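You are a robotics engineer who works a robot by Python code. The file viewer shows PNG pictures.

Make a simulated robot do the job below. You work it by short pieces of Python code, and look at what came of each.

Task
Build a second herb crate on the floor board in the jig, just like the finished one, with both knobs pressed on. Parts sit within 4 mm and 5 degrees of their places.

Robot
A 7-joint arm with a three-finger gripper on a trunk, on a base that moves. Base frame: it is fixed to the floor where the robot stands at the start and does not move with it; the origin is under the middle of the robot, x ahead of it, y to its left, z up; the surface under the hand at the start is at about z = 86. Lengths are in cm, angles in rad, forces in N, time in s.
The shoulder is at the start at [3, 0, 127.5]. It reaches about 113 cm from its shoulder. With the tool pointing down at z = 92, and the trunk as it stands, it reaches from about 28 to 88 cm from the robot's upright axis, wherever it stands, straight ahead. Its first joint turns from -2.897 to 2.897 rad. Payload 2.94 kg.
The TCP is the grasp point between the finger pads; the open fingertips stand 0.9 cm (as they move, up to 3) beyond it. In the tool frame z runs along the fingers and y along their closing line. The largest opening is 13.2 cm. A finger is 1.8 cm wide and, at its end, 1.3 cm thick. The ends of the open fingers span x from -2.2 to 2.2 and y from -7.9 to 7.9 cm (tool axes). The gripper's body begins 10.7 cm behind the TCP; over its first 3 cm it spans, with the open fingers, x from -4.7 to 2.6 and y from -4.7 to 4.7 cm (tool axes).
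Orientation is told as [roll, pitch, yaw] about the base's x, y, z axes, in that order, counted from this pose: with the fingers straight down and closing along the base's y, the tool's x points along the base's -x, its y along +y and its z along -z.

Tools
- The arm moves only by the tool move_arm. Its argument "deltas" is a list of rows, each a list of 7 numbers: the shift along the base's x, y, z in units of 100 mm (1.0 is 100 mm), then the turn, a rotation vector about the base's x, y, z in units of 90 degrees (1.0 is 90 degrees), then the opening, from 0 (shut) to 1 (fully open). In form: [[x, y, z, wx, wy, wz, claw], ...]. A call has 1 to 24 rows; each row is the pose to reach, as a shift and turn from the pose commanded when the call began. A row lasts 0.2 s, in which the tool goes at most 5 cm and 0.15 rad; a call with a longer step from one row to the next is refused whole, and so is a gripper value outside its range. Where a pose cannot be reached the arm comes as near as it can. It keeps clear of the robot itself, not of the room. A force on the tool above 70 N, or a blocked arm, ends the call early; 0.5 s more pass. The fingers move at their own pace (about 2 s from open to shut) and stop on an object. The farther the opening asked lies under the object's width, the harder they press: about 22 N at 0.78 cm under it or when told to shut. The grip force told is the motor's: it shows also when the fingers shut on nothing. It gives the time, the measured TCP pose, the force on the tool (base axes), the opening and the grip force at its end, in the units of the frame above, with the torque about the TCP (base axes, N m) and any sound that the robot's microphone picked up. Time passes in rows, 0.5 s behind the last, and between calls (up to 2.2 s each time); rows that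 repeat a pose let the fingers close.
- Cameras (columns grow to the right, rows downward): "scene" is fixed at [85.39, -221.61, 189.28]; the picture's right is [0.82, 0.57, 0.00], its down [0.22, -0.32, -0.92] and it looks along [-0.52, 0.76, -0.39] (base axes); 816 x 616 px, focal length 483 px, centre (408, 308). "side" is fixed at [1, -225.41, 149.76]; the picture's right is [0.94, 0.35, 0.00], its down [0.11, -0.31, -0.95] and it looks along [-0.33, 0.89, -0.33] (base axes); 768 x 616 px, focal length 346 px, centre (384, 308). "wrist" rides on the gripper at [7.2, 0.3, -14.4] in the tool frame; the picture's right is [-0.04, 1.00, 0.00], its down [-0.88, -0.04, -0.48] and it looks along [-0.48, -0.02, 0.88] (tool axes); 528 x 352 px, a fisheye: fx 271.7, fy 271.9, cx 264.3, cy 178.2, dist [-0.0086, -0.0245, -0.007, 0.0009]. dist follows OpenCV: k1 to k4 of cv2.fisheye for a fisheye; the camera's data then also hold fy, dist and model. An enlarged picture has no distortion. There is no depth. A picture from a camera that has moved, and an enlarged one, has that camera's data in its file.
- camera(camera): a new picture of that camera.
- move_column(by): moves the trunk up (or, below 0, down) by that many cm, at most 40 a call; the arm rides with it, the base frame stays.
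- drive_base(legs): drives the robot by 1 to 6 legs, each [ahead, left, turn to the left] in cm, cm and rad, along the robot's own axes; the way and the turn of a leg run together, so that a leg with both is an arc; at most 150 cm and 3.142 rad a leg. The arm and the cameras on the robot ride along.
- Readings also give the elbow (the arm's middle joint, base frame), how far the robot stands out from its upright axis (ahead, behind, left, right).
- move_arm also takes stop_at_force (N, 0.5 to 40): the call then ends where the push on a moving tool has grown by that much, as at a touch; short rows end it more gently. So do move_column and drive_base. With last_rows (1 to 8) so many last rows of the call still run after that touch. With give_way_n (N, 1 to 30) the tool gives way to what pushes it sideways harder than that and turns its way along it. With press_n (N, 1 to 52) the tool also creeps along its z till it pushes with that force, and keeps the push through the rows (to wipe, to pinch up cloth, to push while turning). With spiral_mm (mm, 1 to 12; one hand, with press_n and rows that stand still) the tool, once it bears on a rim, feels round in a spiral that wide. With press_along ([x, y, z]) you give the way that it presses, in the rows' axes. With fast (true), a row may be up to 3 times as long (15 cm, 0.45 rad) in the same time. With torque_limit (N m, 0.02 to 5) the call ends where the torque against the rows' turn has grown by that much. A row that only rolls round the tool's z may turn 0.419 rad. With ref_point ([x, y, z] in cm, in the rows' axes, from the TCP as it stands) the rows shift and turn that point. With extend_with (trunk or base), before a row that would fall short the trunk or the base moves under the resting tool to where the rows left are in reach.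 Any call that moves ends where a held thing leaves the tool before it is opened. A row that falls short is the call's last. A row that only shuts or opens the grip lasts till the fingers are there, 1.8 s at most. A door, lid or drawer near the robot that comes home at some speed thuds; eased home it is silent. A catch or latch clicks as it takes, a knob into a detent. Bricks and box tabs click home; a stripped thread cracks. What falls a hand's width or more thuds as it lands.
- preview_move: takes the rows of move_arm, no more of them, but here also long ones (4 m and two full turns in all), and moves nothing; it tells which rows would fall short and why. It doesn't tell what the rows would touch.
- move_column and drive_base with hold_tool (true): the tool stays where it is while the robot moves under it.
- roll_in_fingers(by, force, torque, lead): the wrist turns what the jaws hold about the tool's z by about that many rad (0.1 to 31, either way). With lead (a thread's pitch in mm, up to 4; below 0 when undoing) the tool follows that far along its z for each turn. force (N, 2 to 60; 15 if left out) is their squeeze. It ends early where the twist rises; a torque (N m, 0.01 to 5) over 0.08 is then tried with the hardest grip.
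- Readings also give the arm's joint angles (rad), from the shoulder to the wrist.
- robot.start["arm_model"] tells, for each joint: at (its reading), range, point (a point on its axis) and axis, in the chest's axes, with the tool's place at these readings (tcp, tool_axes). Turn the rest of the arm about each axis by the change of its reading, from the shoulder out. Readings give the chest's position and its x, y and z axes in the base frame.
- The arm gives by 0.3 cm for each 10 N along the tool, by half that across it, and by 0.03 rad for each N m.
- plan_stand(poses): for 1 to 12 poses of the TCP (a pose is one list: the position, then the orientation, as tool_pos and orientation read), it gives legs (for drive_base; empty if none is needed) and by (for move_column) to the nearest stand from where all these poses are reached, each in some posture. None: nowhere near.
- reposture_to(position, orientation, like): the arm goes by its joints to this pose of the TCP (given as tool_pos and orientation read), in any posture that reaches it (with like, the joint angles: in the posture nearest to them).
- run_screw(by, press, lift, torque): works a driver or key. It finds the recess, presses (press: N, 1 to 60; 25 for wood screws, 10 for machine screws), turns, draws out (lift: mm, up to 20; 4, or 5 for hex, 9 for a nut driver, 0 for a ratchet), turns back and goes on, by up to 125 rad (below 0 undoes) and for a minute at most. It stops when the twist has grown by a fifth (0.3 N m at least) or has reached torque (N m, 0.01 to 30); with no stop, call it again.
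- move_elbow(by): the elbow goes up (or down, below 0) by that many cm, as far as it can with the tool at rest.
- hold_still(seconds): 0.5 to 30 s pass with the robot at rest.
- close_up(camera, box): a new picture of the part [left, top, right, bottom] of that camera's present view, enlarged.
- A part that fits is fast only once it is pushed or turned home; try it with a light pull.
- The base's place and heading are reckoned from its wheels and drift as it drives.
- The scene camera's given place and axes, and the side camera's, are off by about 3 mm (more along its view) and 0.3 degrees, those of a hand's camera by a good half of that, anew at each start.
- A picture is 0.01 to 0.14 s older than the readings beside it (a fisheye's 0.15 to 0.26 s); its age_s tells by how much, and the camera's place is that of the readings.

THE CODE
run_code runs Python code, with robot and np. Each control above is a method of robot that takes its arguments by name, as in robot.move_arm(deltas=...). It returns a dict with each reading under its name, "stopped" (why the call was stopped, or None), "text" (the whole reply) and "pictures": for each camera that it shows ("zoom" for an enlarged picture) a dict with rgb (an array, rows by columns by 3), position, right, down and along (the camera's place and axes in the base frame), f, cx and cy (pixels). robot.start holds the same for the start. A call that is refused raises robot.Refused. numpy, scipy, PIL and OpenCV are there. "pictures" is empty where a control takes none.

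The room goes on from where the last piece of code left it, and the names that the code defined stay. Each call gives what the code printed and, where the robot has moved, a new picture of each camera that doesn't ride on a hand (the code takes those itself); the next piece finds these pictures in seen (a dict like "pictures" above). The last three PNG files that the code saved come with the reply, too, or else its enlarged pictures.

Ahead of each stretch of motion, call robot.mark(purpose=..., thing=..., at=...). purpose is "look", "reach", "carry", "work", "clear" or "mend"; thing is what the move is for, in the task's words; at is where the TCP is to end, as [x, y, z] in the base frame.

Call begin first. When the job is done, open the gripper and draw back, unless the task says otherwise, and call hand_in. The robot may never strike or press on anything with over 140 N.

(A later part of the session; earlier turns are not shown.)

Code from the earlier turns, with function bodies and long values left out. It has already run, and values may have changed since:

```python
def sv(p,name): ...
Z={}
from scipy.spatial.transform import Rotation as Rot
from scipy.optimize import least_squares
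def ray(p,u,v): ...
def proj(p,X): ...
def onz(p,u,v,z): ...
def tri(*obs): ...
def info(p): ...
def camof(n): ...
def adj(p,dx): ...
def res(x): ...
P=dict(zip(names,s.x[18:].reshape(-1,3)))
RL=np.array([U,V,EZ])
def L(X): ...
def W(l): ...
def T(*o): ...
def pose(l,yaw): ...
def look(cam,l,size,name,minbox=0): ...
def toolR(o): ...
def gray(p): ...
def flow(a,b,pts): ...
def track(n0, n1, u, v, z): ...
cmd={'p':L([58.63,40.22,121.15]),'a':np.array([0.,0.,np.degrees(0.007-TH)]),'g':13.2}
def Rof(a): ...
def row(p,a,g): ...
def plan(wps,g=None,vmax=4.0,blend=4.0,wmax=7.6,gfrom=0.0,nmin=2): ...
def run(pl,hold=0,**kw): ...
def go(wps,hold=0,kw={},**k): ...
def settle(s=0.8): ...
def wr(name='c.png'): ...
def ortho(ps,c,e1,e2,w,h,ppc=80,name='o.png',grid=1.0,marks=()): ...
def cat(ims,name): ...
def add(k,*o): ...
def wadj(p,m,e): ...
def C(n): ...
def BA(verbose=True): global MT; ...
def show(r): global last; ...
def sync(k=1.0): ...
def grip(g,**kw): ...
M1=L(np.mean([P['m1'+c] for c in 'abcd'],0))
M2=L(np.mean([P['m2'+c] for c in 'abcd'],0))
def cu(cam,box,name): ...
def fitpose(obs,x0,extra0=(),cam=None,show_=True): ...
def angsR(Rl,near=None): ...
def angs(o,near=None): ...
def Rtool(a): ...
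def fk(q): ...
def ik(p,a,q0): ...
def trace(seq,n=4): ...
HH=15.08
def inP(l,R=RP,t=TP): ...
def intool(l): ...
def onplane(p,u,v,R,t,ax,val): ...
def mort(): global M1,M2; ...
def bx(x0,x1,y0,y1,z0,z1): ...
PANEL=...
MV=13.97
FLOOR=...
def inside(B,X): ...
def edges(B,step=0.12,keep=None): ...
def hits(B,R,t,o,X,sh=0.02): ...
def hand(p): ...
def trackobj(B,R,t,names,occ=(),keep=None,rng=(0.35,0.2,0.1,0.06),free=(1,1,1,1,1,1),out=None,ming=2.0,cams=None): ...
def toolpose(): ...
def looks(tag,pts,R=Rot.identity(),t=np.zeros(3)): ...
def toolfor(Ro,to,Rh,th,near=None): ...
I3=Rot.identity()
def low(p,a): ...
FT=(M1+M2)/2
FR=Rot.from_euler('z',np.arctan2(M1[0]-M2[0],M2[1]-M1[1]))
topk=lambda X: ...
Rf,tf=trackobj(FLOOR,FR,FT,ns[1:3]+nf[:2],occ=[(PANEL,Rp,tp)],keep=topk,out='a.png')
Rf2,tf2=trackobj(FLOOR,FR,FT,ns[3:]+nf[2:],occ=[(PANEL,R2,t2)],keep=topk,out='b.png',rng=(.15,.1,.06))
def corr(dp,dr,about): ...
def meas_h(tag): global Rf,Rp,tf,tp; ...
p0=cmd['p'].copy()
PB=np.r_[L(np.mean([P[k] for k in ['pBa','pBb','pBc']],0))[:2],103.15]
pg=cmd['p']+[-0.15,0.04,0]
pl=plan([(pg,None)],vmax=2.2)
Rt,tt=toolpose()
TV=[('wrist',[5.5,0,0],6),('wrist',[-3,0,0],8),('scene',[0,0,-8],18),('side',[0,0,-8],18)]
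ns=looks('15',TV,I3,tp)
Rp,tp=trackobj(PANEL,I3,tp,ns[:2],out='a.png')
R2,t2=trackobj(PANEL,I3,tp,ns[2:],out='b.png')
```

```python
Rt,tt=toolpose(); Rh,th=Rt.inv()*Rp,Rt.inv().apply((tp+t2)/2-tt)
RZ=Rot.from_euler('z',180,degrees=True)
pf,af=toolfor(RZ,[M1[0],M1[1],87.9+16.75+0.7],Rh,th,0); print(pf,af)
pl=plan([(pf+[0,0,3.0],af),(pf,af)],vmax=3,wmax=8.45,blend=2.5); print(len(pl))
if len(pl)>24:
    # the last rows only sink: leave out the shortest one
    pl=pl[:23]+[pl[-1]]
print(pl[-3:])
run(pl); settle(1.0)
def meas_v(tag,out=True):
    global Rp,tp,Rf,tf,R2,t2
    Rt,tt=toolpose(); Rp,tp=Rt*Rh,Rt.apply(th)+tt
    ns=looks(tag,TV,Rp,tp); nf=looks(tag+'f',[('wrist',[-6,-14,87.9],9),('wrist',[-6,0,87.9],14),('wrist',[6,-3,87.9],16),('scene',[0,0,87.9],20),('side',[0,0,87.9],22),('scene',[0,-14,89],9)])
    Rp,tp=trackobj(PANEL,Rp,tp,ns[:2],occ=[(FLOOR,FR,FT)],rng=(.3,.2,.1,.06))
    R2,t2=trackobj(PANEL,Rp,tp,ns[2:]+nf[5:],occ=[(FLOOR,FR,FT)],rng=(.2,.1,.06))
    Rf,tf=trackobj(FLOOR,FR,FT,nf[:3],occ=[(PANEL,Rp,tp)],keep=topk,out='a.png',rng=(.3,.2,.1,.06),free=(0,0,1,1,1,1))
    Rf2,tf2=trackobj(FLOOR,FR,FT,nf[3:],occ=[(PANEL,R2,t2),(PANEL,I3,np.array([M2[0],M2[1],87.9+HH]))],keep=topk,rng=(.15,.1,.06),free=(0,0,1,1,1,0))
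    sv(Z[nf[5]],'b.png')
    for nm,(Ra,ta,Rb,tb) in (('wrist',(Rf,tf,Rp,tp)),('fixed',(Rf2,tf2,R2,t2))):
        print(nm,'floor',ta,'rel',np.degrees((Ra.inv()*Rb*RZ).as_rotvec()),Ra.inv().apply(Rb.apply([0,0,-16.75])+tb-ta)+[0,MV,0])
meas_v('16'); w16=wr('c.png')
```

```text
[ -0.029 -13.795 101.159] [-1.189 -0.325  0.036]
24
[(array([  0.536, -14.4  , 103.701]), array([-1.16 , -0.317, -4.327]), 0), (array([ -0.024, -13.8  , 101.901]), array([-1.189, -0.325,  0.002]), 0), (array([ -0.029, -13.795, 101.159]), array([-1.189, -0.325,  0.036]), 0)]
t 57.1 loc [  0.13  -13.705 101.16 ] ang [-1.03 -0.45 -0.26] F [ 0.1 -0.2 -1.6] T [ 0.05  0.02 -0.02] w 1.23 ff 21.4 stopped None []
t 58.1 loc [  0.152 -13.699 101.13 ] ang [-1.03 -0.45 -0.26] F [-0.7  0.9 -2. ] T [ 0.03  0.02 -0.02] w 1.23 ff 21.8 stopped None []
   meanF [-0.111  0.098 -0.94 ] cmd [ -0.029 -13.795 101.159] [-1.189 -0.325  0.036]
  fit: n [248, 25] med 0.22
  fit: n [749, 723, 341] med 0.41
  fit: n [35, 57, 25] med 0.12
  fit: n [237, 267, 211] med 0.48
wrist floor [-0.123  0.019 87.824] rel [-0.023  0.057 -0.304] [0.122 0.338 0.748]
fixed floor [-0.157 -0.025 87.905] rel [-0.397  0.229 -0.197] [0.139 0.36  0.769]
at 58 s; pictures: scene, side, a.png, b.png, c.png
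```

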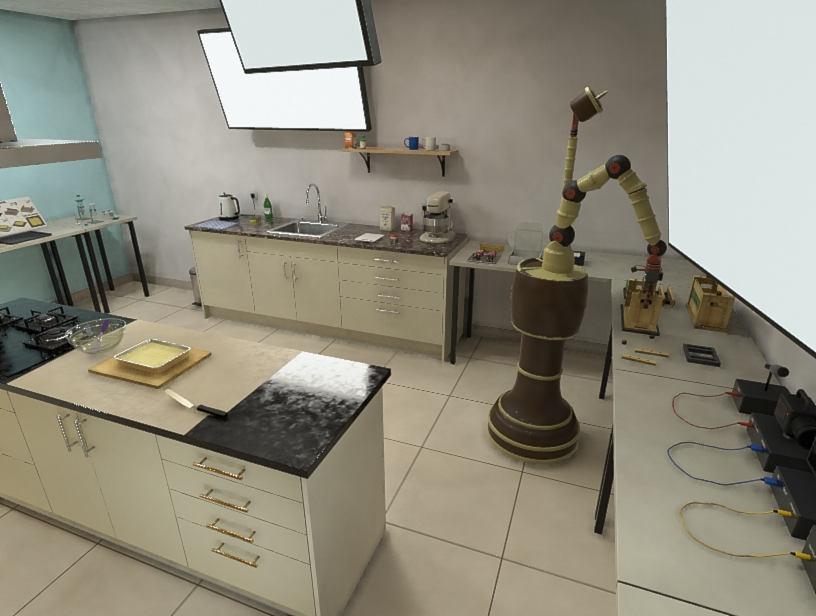

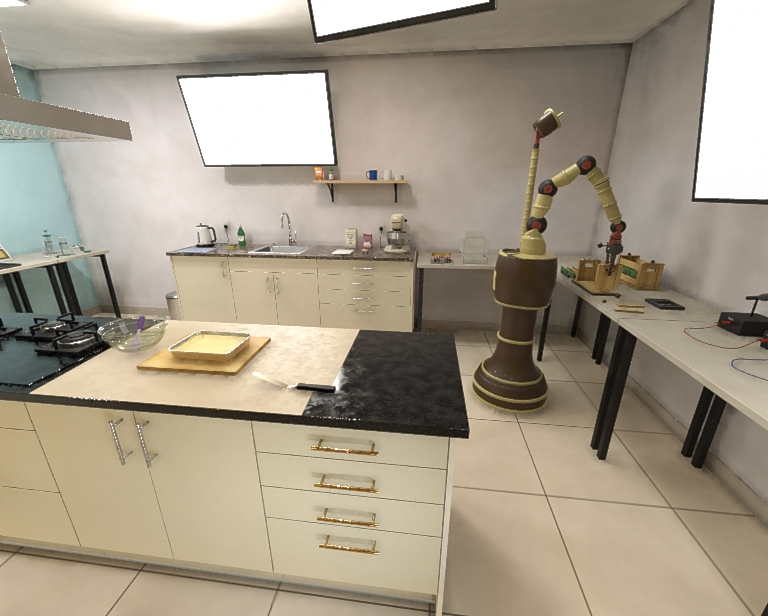

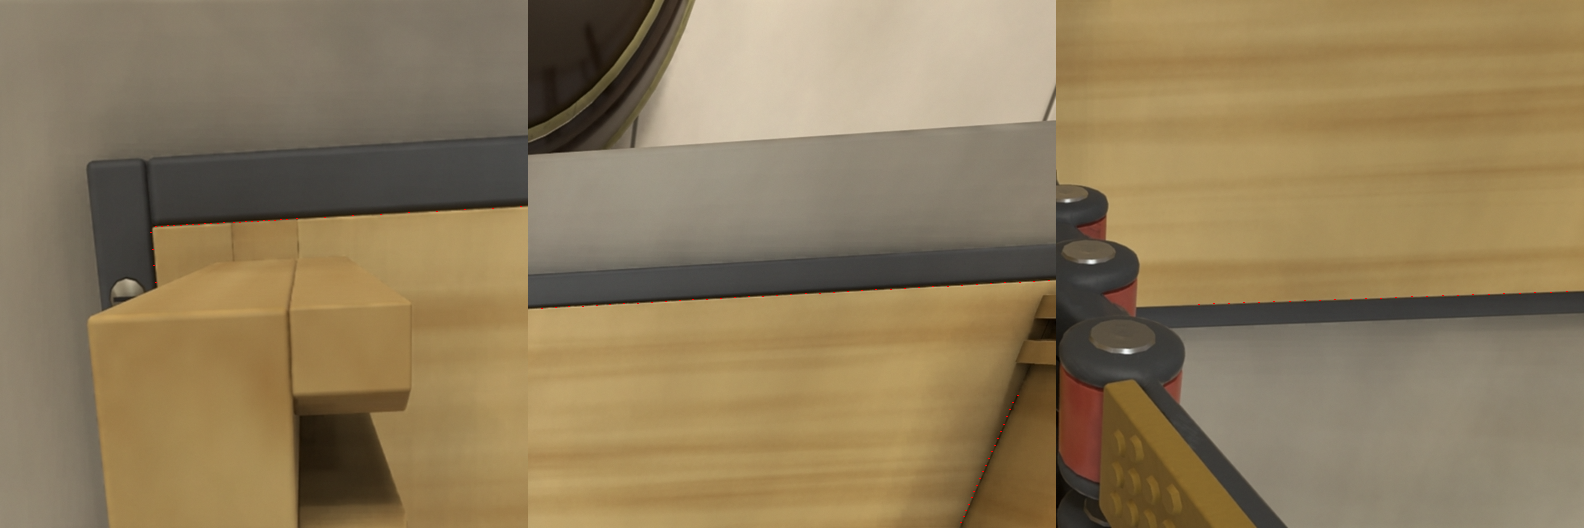

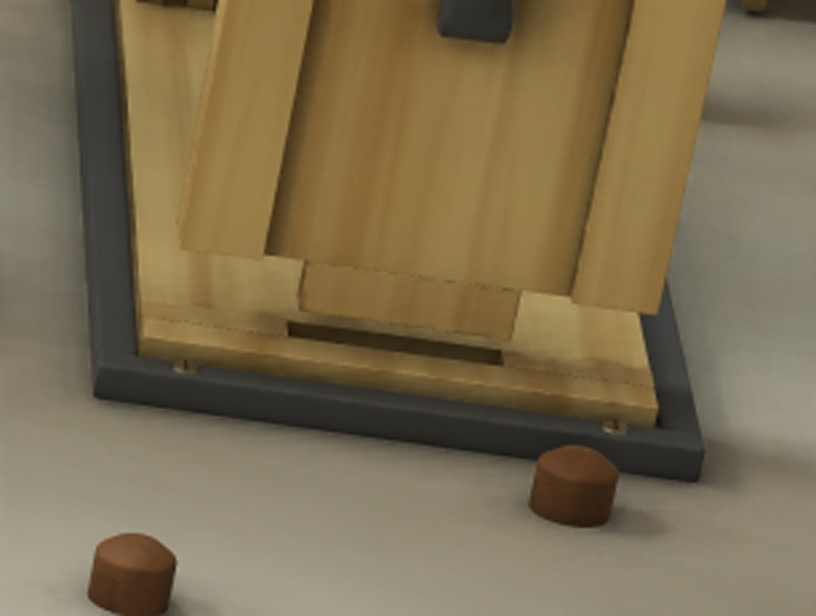

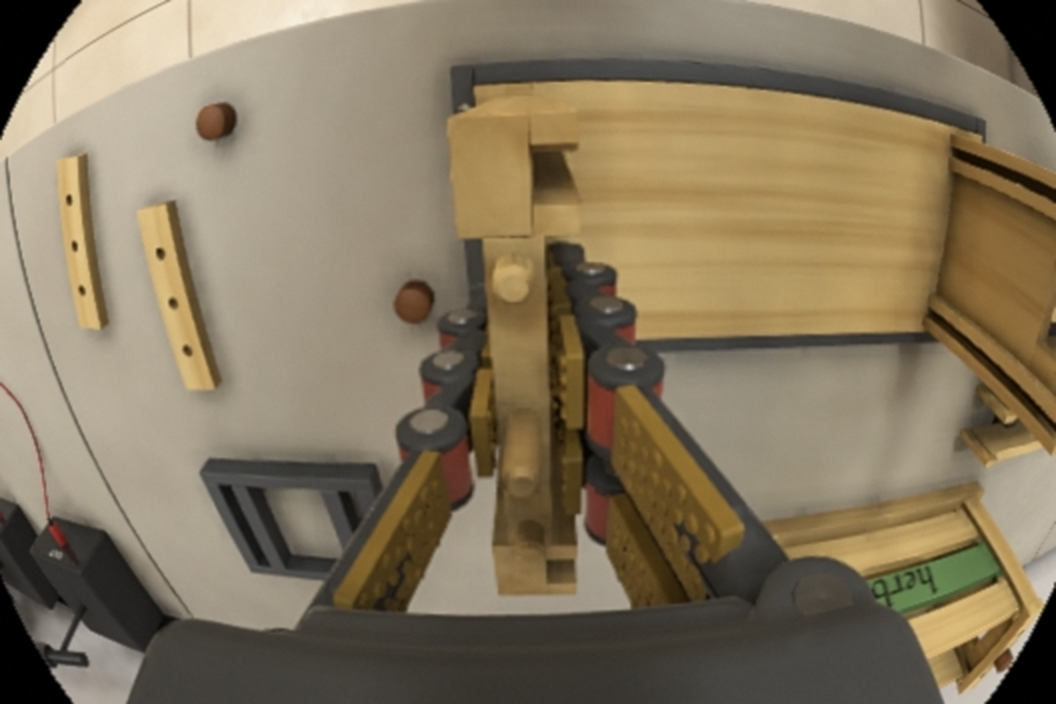

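```python
Rt,tt=toolpose(); Rh,th=Rt.inv()*Rp,Rt.inv().apply(tp-tt)
go([corr([-0.13,-0.34,-0.5],[0,0,0.25],Rp.apply([0,0,-16.75])+tp)],vmax=0.4); settle()
meas_v('17')
```

```text
t 59.2 loc [ -0.101 -14.164 100.75 ] ang [-1.03 -0.29  0.32] F [ 0.6  0.7 -1.1] T [-0.05 -0.03  0.01] w 1.23 ff 22.1 stopped None []
t 60.0 loc [ -0.069 -14.161 100.76 ] ang [-1.03 -0.35  0.26] F [-0.4 -0.1 -1.1] T [-0.03  0.02 -0.01] w 1.23 ff 22.1 stopped None []
   meanF [-0.322  0.117 -1.41 ] cmd [ -0.158 -14.134 100.659] [-1.188 -0.33   0.286]
  fit: n [204, 47] med 0.33
  fit: n [501, 603, 166] med 0.69
  fit: n [33, 59, 25] med 0.13
  fit: n [211, 249, 184] med 0.47
wrist floor [-0.246 -0.034 87.929] rel [0.244 1.853 0.231] [-0.561 -0.099  0.138]
fixed floor [-0.159  0.009 87.905] rel [0.519 1.632 1.37 ] [-0.482 -0.091  0.3  ]
at 60 s; pictures: scene, side, a.png, b.png
```

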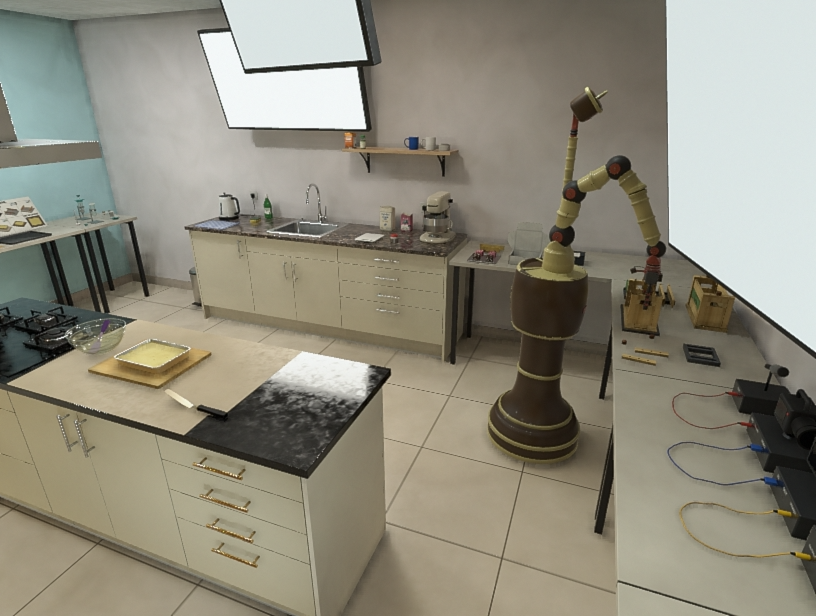

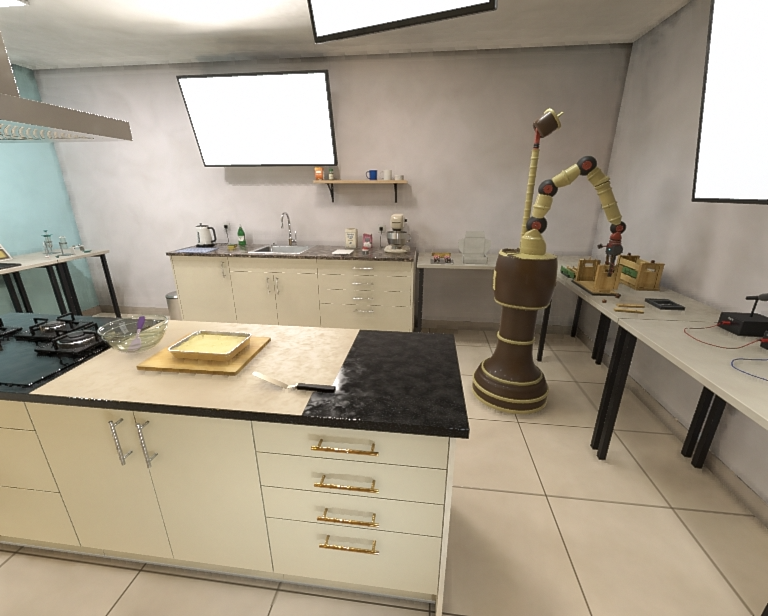

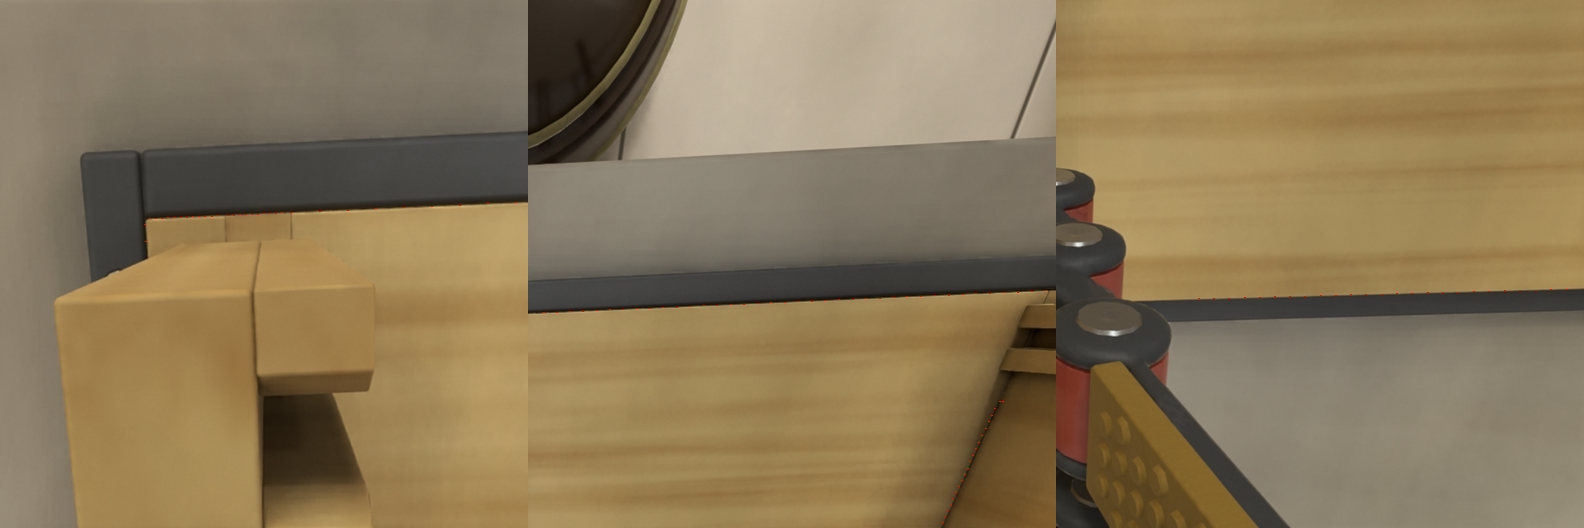

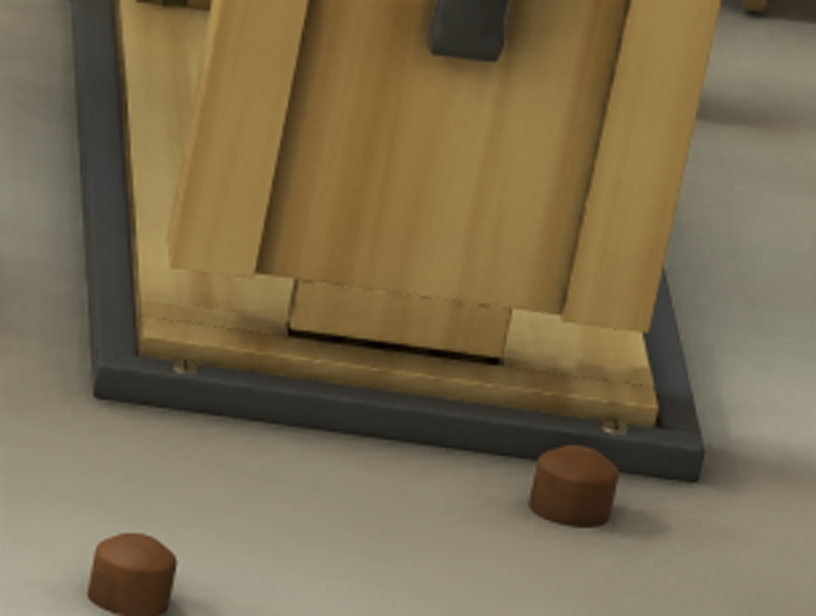

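```python
def campose(n):
    p=C(n); return Rot.from_matrix(RL@np.array([p['right'],p['down'],p['along']]).T),L(p['position'])
# panel pose relative to the camera at the earlier stop, carried to this one
o16=Z['w16_0']['tool']; Rt16,tt16=Rtool(angs(o16[1])),L(o16[0]); Rp16,tp16=Rt16*Rh,Rt16.apply(th)+tt16
Ra,ta=campose('w16_0'); Rb,tb=campose('w17_0')
Rp,tp=Rb*Ra.inv()*Rp16,Rb.apply(Ra.inv().apply(tp16-ta))+tb
def rel(Ra,ta,Rb,tb): print('rel',np.degrees((Ra.inv()*Rb*RZ).as_rotvec()),Ra.inv().apply(Rb.apply([0,0,-16.75])+tb-ta)+[0,MV,0])
rel(Rf,tf,Rp,tp)
Rp,tp=trackobj(PANEL,Rp,tp,['w17_0','w17_1'],rng=(.05,.04)); rel(Rf,tf,Rp,tp)
R2,t2=trackobj(PANEL,Rp,tp,['s17_2','d17_3','s17f_5'],occ=[(FLOOR,FR,FT)],rng=(.2,.1,.06),out='a.png'); rel(Rf2,tf2,R2,t2)
```

```text
rel [-0.005  0.168  0.23 ] [-0.081 -0.17   0.299]
  fit: n [231, 45] med 0.24
rel [0.078 0.167 0.224] [-0.083 -0.143  0.304]
  fit: n [741, 718, 350] med 0.41
rel [-0.637  0.381  0.312] [-0.07  -0.251  0.36 ]
at 60 s; pictures: none, as the robot has not moved
```

```python
p0=cmd['p'].copy(); a=cmd['a']
pl=[(p0+[0.06,0.14,-0.05],a,0),(p0+[0.06,0.14,-0.2],a,0)]+[(p0+[0.06,0.14,-z],a,0) for z in (0.4,0.65,0.95,1.25,1.55,1.8,2.0,2.15,2.25)]
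run(pl,stop_at_force=6); settle(0.6)
look('scene',[0,-14,92],14,'s18'); look('wrist',[-6,-14,87.9],9,'w18'); cat(['s18','w18'],'a.png')
```

```text
t 62.7 loc [ -0.004 -13.796  98.73 ] ang [-1.03 -0.35  0.26] F [-0.2 -0.4 -1.2] T [ 0.    0.02 -0.03] w 1.23 ff 22.0 stopped stopped in row 11: the force on the tool changed by as much as was asked; the commanded pose now lies on the row's line, as far along as the tool got []
time_s: 62.7
tool_pos: [58.58, 21.33, 98.73]
orientation: [-0.018, -0.006, 0.235]
wrist_force: [-0.1, -0.4, -1.2]
wrist_torque: [0.0, 0.02, -0.03]
grip_width: 1.23
finger_force: 22.0
joint angles: [0.061, 0.192, 0.637, 1.873, -0.037, 0.424, -0.258]
elbow: [36.72, 22.7, 161.59]
joints allow a turn about the tool's z of: [3.142, -2.618]
trunk travel left (down, up): [-33.8, 20.2]
robot x, y, heading: [10.37, 23.93, 0.008]
stands out: [53.5, 29.0, 28.8, 27.0]
chest position: [10.51, 24.03, 127.31]
chest axes: [[1.0, 0.0046, -0.0043], [-0.0046, 1.0, -0.0007], [0.0043, 0.0008, 1.0]]
stopped in row 11: the force on the tool changed by as much as was asked; the commanded pose now lies on the row's line, as far along as the tool got
t 63.3 loc [ -0.016 -13.804  98.74 ] ang [-1.03 -0.35  0.26] F [ 0.3  1.  -0.7] T [ 0.01 -0.01  0.04] w 1.23 ff 22.1 stopped None []
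   meanF [ 0.028  0.25  -1.18 ] cmd [ -0.004 -13.796  98.73 ] [-1.188 -0.33   0.286]
at 63 s; pictures: scene, side, a.png
```

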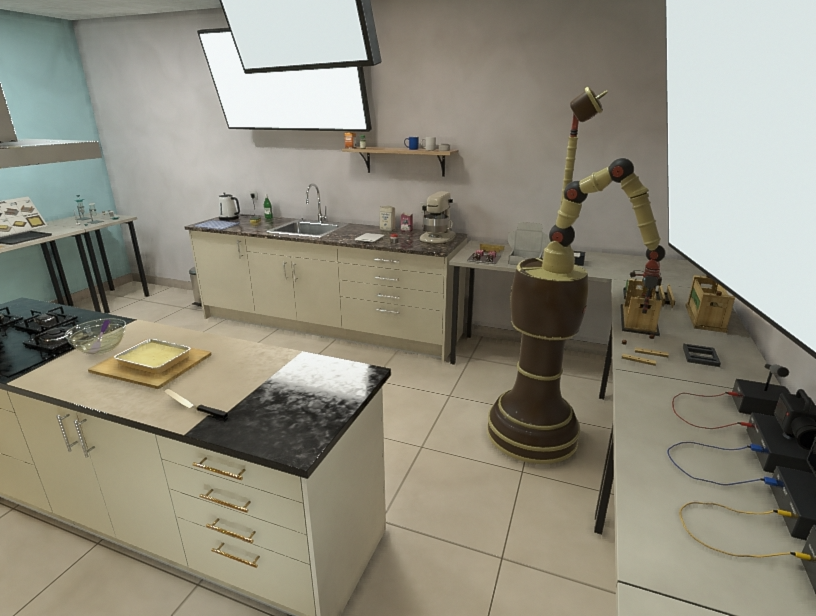

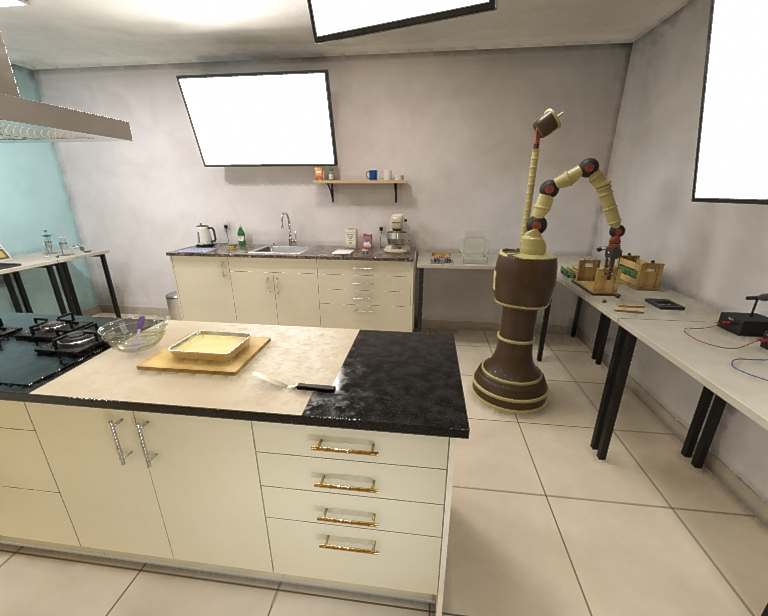

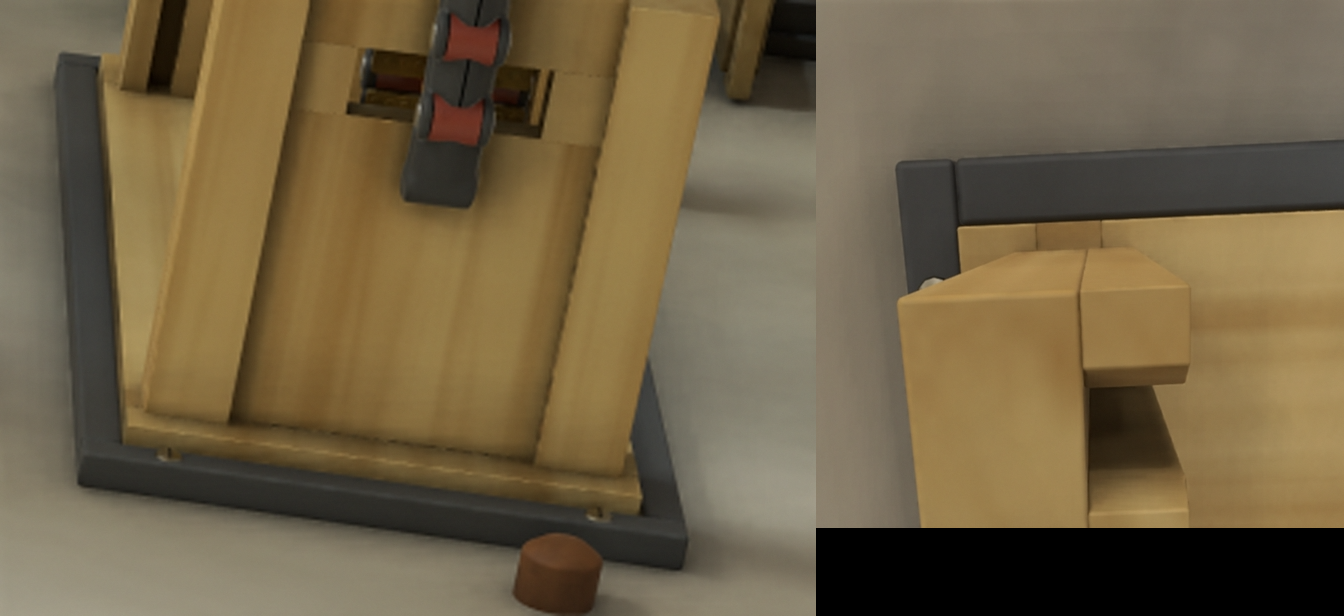

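```python
import re
def run(pl,hold=0,**kw):
    pl=list(pl)+[pl[-1]]*hold
    while pl:
        part,pl=pl[:24],pl[24:]
        r=robot.move_arm(deltas=[row(*x) for x in part],**kw); show(r)
        if r['stopped'] or 'press_n' in kw or 'give_way_n' in kw:
            m=re.search(r'row (\d+)',r['stopped'] or ''); i=int(m.group(1))-1 if m else len(part)-1
            now=L(r['tool_pos'])
            if r['stopped'] and "row's line" in r['stopped']:
                a=cmd['p'] if i==0 else np.array(part[i-1][0]); d=np.array(part[i][0])-a; d=d/max(np.linalg.norm(d),1e-9); now=a+d*((now-a)@d)
            cmd.update(p=now,a=np.array(part[i][1],float),g=part[i][2])
            if r['stopped'] and 'measured one' in r['stopped']: cmd['a']=angs(r['orientation'])
            if r['stopped']: return r
        else: cmd.update(p=np.array(part[-1][0],float),a=np.array(part[-1][1],float),g=part[-1][2])
    return r
cmd['p']=np.array([-0.098,-13.994,98.73])
SU=[-4.62,-0.13,4.37,8.86,13.35,17.84]; SV=37.4
p0=cmd['p'].copy()
robot.mark(purpose='clear',thing='second end panel',at=list(W([p0[0],p0[1],110])))
grip(3.4)
robot.mark(purpose='reach',thing='first plain slat',at=list(W([SU[5],SV,91.0])))
pl=plan([([p0[0],-13.9,111.5],[0,0,0]),([9,16,110.5],[0,0,-60]),([SU[5],SV,101],[0,0,-90]),([SU[5],SV,95.5],None)],blend=[3,8,4],vmax=4.2); print(len(pl))
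run(pl); settle()
w19=wr('c.png')
ns=looks('19',[('wrist',[SU[5],24.5,90],8),('wrist',[SU[4],24.5,89],9),('wrist',[SU[5],SV+3,90.7],14),('wrist',[SU[3],25,89],9),('scene',[SU[4],24.5,89],9),('side',[SU[4],24.5,89],9),('scene',[SU[3],50,90],9),('side',[SU[4],50,90],9)])
cat(ns[:3],'a.png'); cat(ns[4:6],'b.png')
```

```text
t 64.5 loc [ -0.062 -13.824  98.74 ] ang [-1.03 -0.23  0.26] F [-0.1 -0.6  0.2] T [ 0.04 -0.01 -0.01] w 3.36 ff 0.0 stopped None []
20
t 68.9 loc [17.779 37.282 95.46 ] ang [ -0.4    0.   -90.26] F [-0.1 -0.4 -0.9] T [ 0.01 -0.01 -0.01] w 3.36 ff 0.1 stopped None []
t 69.7 loc [17.787 37.27  95.42 ] ang [ -0.23  -0.11 -90.09] F [-0.7 -0.7  0.1] T [0.01 0.02 0.05] w 3.36 ff 0.1 stopped None []
   meanF [-0.125 -0.094  0.02 ] cmd [17.84 37.4  95.5 ] [  0.   0. -90.]
at 70 s; pictures: scene, side, c.png, a.png, b.png
```

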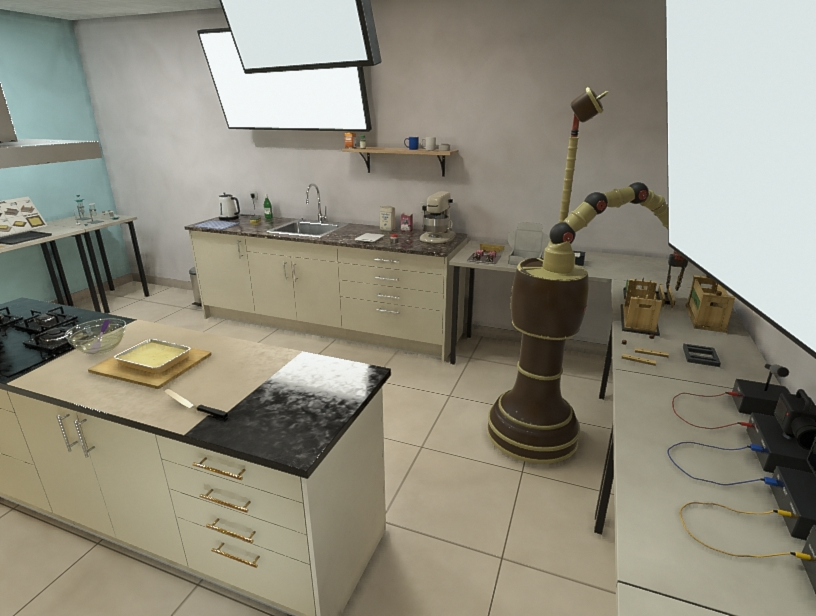

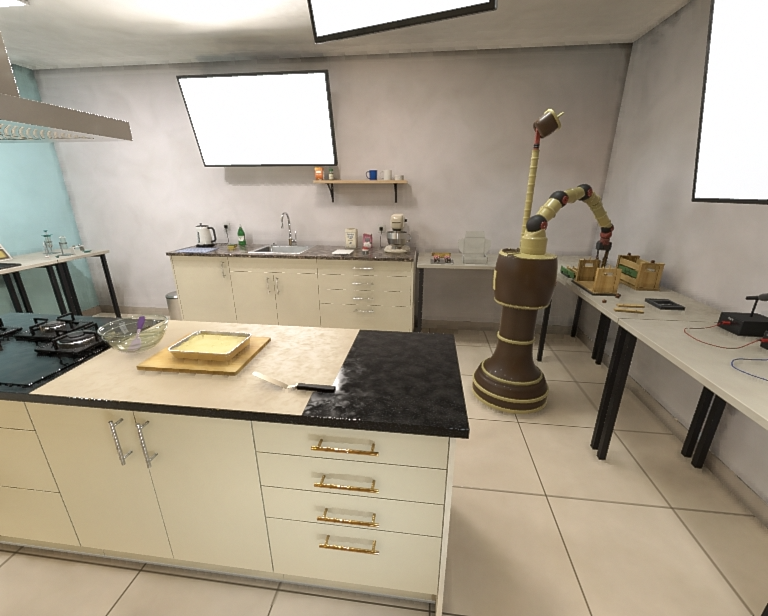

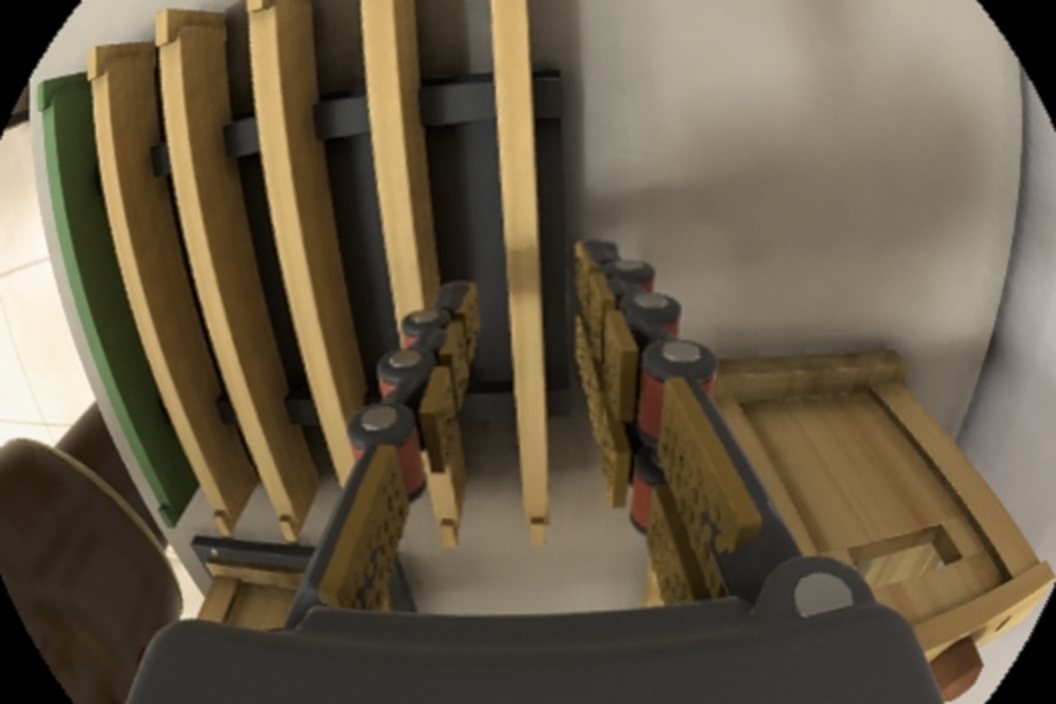

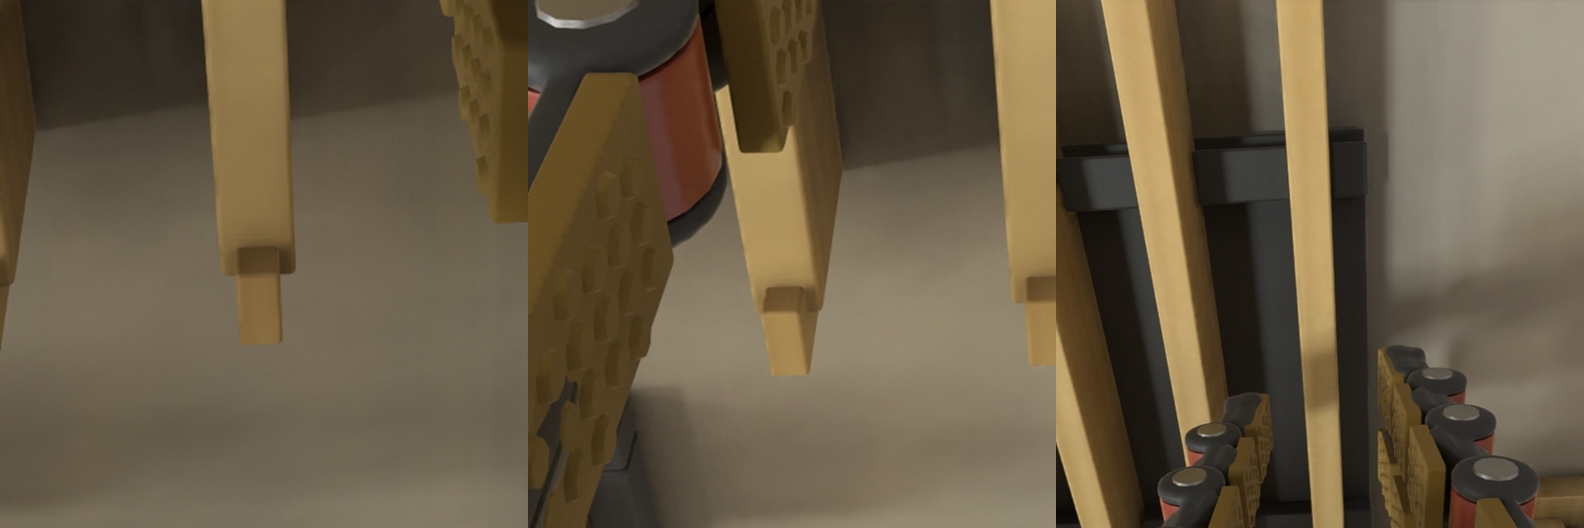

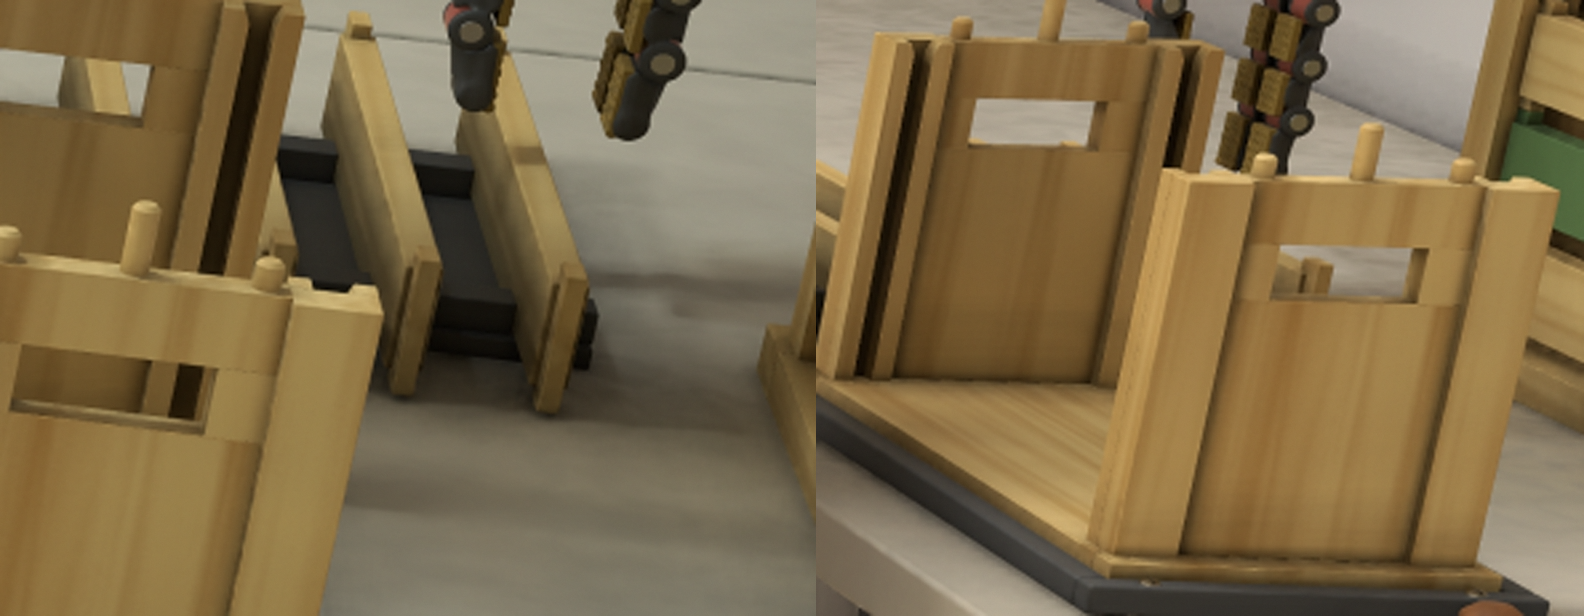

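```python
n2=looks('19b',[('wrist',[SU[2],49.5,89],5),('wrist',[SU[1],49.5,89],5),('wrist',[SU[2],24.5,89],7),('wrist',[SU[1],24.5,89],7),('wrist',[SU[0],49.5,89],5),('wrist',[SU[0],24.5,89],7)])
cat(n2[:2],'a.png'); cat(n2[2:4],'b.png')
for nm,n,u,v,z in [('tend','w19_0',241,344,91.15),('tend','w19_0',283,343,91.15),('tin','w19_0',238,249,90.65),('tin','w19_0',279,247,90.65),('bend','w19_0',221,276,90.65),('bend','w19_0',296,273,90.65),('b','w19_2',222,1,90.65),('b','w19_2',267,1,90.65)]: print(nm,L(onz(C(n),u,v,z)))
o1=ortho([C(n2[0])],[SU[2]+0.3,50,88.7],(1,1),(2,-1),4,7,name=None,grid=.5); o2=ortho([C(n2[2])],[SU[2]+0.3,24.8,88.7],(1,1),(2,-1),4,7,name=None,grid=.5)
o3=ortho([C(n2[0])],[SU[2],50,91.15],(1,1),(0,1),4,7,name=None,grid=.5); o4=ortho([C(n2[2])],[SU[2],24.8,91.15],(1,1),(0,1),4,7,name=None,grid=.5)
cat([o2,o1,o4,o3],'c.png')
```

```text
tend [17.458 23.669 91.15 ]
tend [18.127 23.656 91.15 ]
tin [17.485 25.227 90.65 ]
tin [18.13  25.237 90.65 ]
bend [17.188 24.654 90.65 ]
bend [18.382 24.658 90.65 ]
b [17.212 48.164 90.65 ]
b [18.365 48.11  90.65 ]
at 70 s; pictures: a.png, b.png, c.png
```

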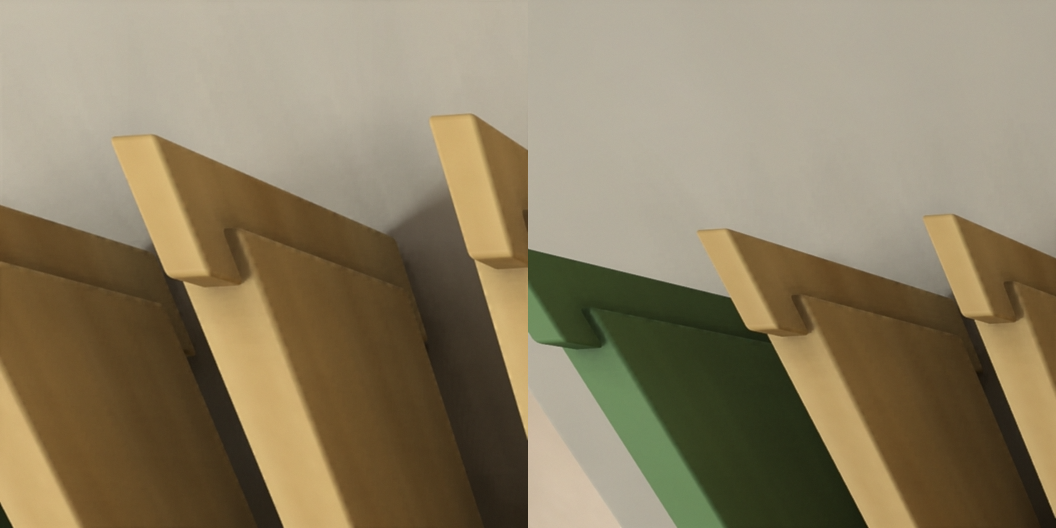

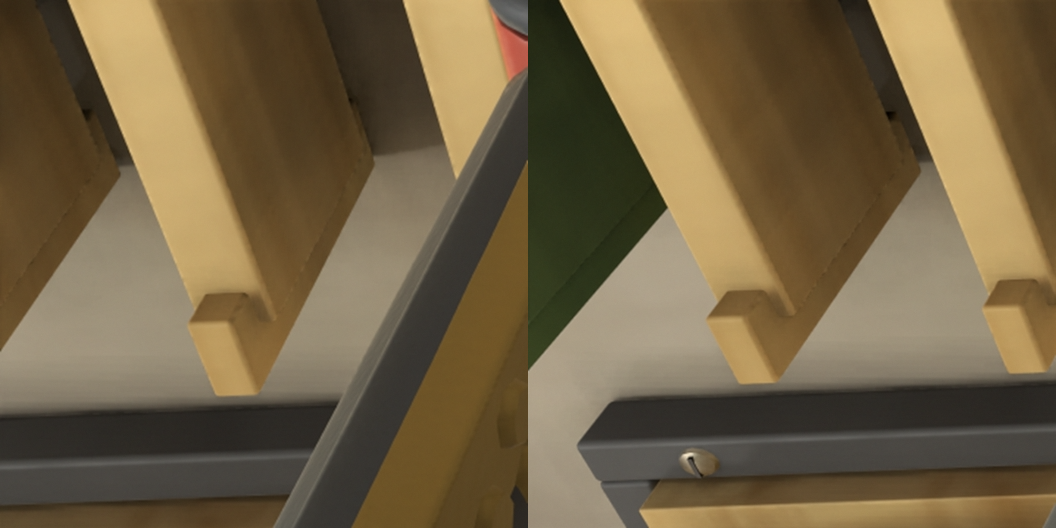

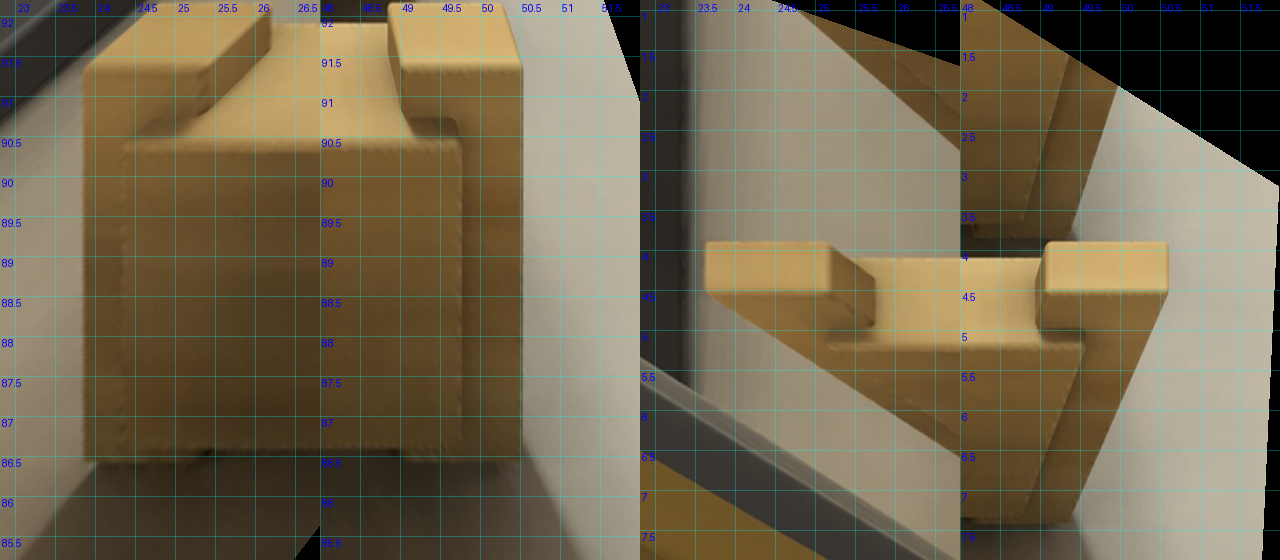

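```python
# e: half length, half tongue thickness, half tongue height, tongue inner, half body length, half body thickness, half body height
ob=[(n2[0],112,137,2,lambda e:[-e[1],e[0],e[2]]),(n2[0],157,135,2,lambda e:[e[1],e[0],e[2]]),(n2[0],397,238,2,lambda e:[e[1],e[0],-e[2]]),(n2[0],208,277,2,lambda e:[e[1],e[3],e[2]]),(n2[0],167,276,2,lambda e:[-e[1],e[3],e[2]]),
(n2[0],243,232,2,lambda e:[e[5],e[4],e[6]]),(n2[0],404,284,2,lambda e:[e[5],e[4],-e[6]]),
(n2[2],217,396,2,lambda e:[-e[1],-e[0],e[2]]),(n2[2],257,395,2,lambda e:[e[1],-e[0],e[2]]),(n2[2],373,155,2,lambda e:[e[1],-e[0],-e[2]]),(n2[2],187,322,2,lambda e:[-e[1],-e[3],e[2]]),(n2[2],230,321,2,lambda e:[e[1],-e[3],e[2]]),
(n2[2],204,294,2,lambda e:[-e[1],-e[3],e[6]]),(n2[2],246,293,2,lambda e:[e[1],-e[3],e[6]]),(n2[2],273,321,2,lambda e:[e[5],-e[4],e[6]]),(n2[2],361,143,2,lambda e:[e[5],-e[4],-e[6]]),
(n2[1],169,230,1,lambda e:[-e[1],e[0],e[2]]),(n2[1],200,229,1,lambda e:[e[1],e[0],e[2]]),(n2[1],424,297,1,lambda e:[e[1],e[0],-e[2]]),
(n2[3],210,383,1,lambda e:[-e[1],-e[0],e[2]]),(n2[3],249,382,1,lambda e:[e[1],-e[0],e[2]]),(n2[3],393,171,1,lambda e:[e[1],-e[0],-e[2]]),
('w19_0',241,344,5,lambda e:[-e[1],-e[0],e[2]]),('w19_0',283,343,5,lambda e:[e[1],-e[0],e[2]]),('w19_0',221,276,5,lambda e:[-e[5],-e[4],e[6]]),('w19_0',296,273,5,lambda e:[e[5],-e[4],e[6]])]
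cams={n:C(n) for n in {o[0] for o in ob}}
def rs(x):
    R=Rot.from_rotvec(x[:3]); dv={2:0,1:x[6],5:x[7]}
    return np.concatenate([proj(cams[n],W(R.apply(np.array(f(x[8:]))+[4.5*(i-5),dv[i],0])+x[3:6]))-[u,v] for n,u,v,i,f in ob]+[x[:3]/.003])
s=least_squares(rs,[0,0,0,17.8,37.1,88.65,0,0,13.45,.32,2.5,11.9,12.5,.59,1.95],loss='soft_l1'); print(np.degrees(s.x[:3]),s.x[3:8],s.x[8:],np.abs(s.fun).max())
e=s.x[8:]; SE=e
SLAT=[bx(-e[5],e[5],-e[4],e[4],-e[6],e[6])]+[bx(-e[1],e[1],k*e[3],k*e[0],-e[2],e[2]) for k in (1,-1)]
ST0={}
for i in range(6):
    t0=s.x[3:6]+[4.5*(i-5),0,0]; oc=[(SLAT,I3,s.x[3:6]+[4.5*(j-5),0,0]) for j in range(6) if j!=i]
    R,t=trackobj(SLAT,I3,t0,ns[:4]+n2,occ=oc,rng=(.2,.1,.06),free=(0,0,1,1,1,0),keep=lambda X:X[:,2]>-1,out='a.png' if i==5 else None); ST0[i]=t; print(i,np.degrees(R.as_rotvec()),t,intool(t))
```

```text
[ 0.043  0.16  -0.095] [17.802 37.126 88.755 -0.012  0.015] [13.407  0.318  2.468 11.898 12.491  0.579  1.897] 8.909305215076188
  fit: n [86, 48, 110, 112] med 0.5
0 [0.    0.    0.168] [-4.715 37.15  88.755] [ -0.13  -22.515   6.621]
  fit: n [31, 112, 37, 112, 109, 81] med 0.6
1 [0.    0.    0.126] [-0.217 37.154 88.755] [ -0.118 -18.017   6.63 ]
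  fit: n [112, 83, 15, 16, 111] med 0.35
2 [0.    0.    0.113] [ 4.28  37.167 88.755] [ -0.099 -13.519   6.639]
  fit: n [20, 55, 87] med 0.17
3 [0.    0.    0.044] [ 8.767 37.171 88.755] [-0.087 -9.033  6.648]
  fit: n [35, 64, 43, 16] med 0.22
4 [0.    0.    0.021] [13.264 36.978 88.755] [-0.273 -4.535  6.658]
  fit: n [109, 42, 64] med 0.66
5 [0.    0.    0.123] [17.774 37.139 88.755] [-0.105 -0.026  6.666]
at 70 s; pictures: a.png
```

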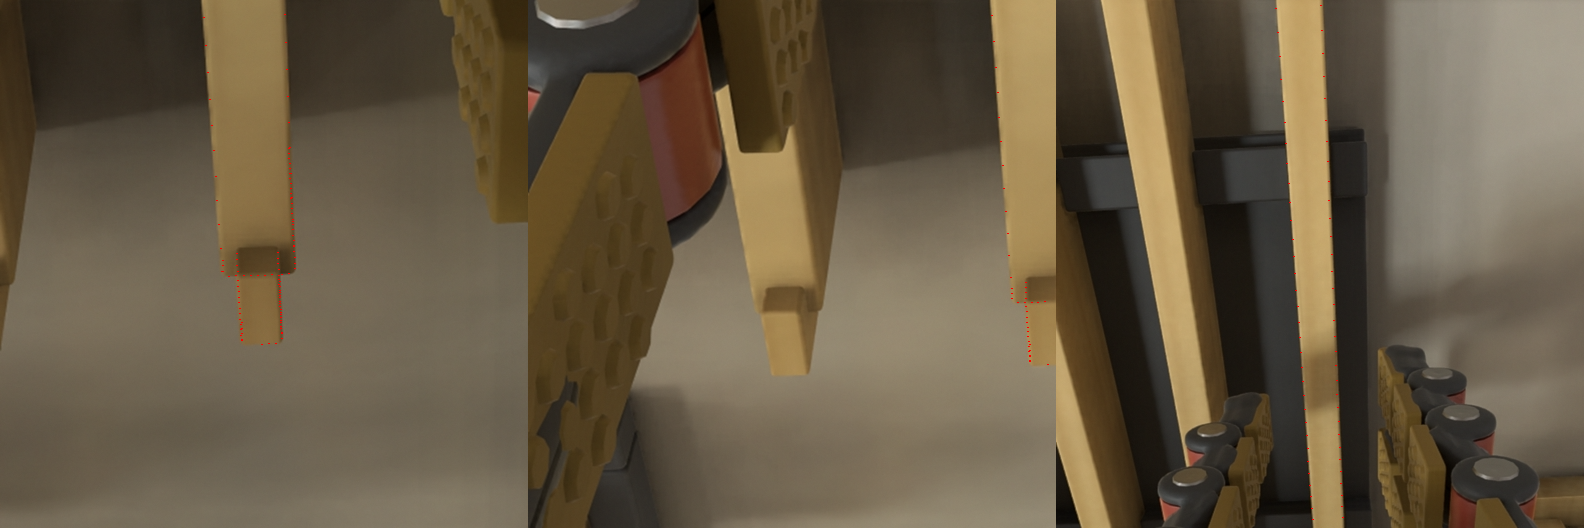

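```python
pg=cmd['p']+[-0.02,-0.11,0]; pg[2]=91.05
pl=plan([(pg,None)],vmax=1.8)
run(pl+[(pg,pl[-1][1],cmd['g']),(pg,pl[-1][1],0)])
PA=np.array([M2[0],M2[1],87.9+HH]); PBp=np.array([M1[0],M1[1],87.9+HH])
nf=looks('20',[('scene',[0,14,98],15),('side',[0,14,96],18),('scene',[0,-14,96],18),('side',[0,-14,96],18),('wrist',[SU[5],25,90.7],7),('wrist',[SU[5],SV+5,90.7],12)])
RA,TA=trackobj(PANEL,I3,PA,nf[:2],occ=[(PANEL,RZ,PBp),(FLOOR,FR,FT)],rng=(.2,.1,.06),out='a.png'); print(np.degrees(RA.as_rotvec()),TA)
RB,TB=trackobj(PANEL,RZ,PBp,nf[2:4],occ=[(FLOOR,FR,FT)],rng=(.2,.1,.06),out='b.png'); print(np.degrees((RB*RZ).as_rotvec()),TB)
cat(nf[4:],'c.png')
```

```text
t 72.1 loc [17.825 37.302 90.99 ] ang [ -0.34   0.11 -90.03] F [-1.9  0.2  0.3] T [0.   0.05 0.07] w 1.2 ff 21.8 stopped None []
  fit: n [787, 811] med 0.55
[ 0.173  0.065 -0.061] [ -0.107  14.324 102.894]
  fit: n [728, 733] med 0.44
[0.18  0.047 0.212] [ -0.152 -13.865 102.968]
at 72 s; pictures: scene, side, a.png, b.png, c.png
```

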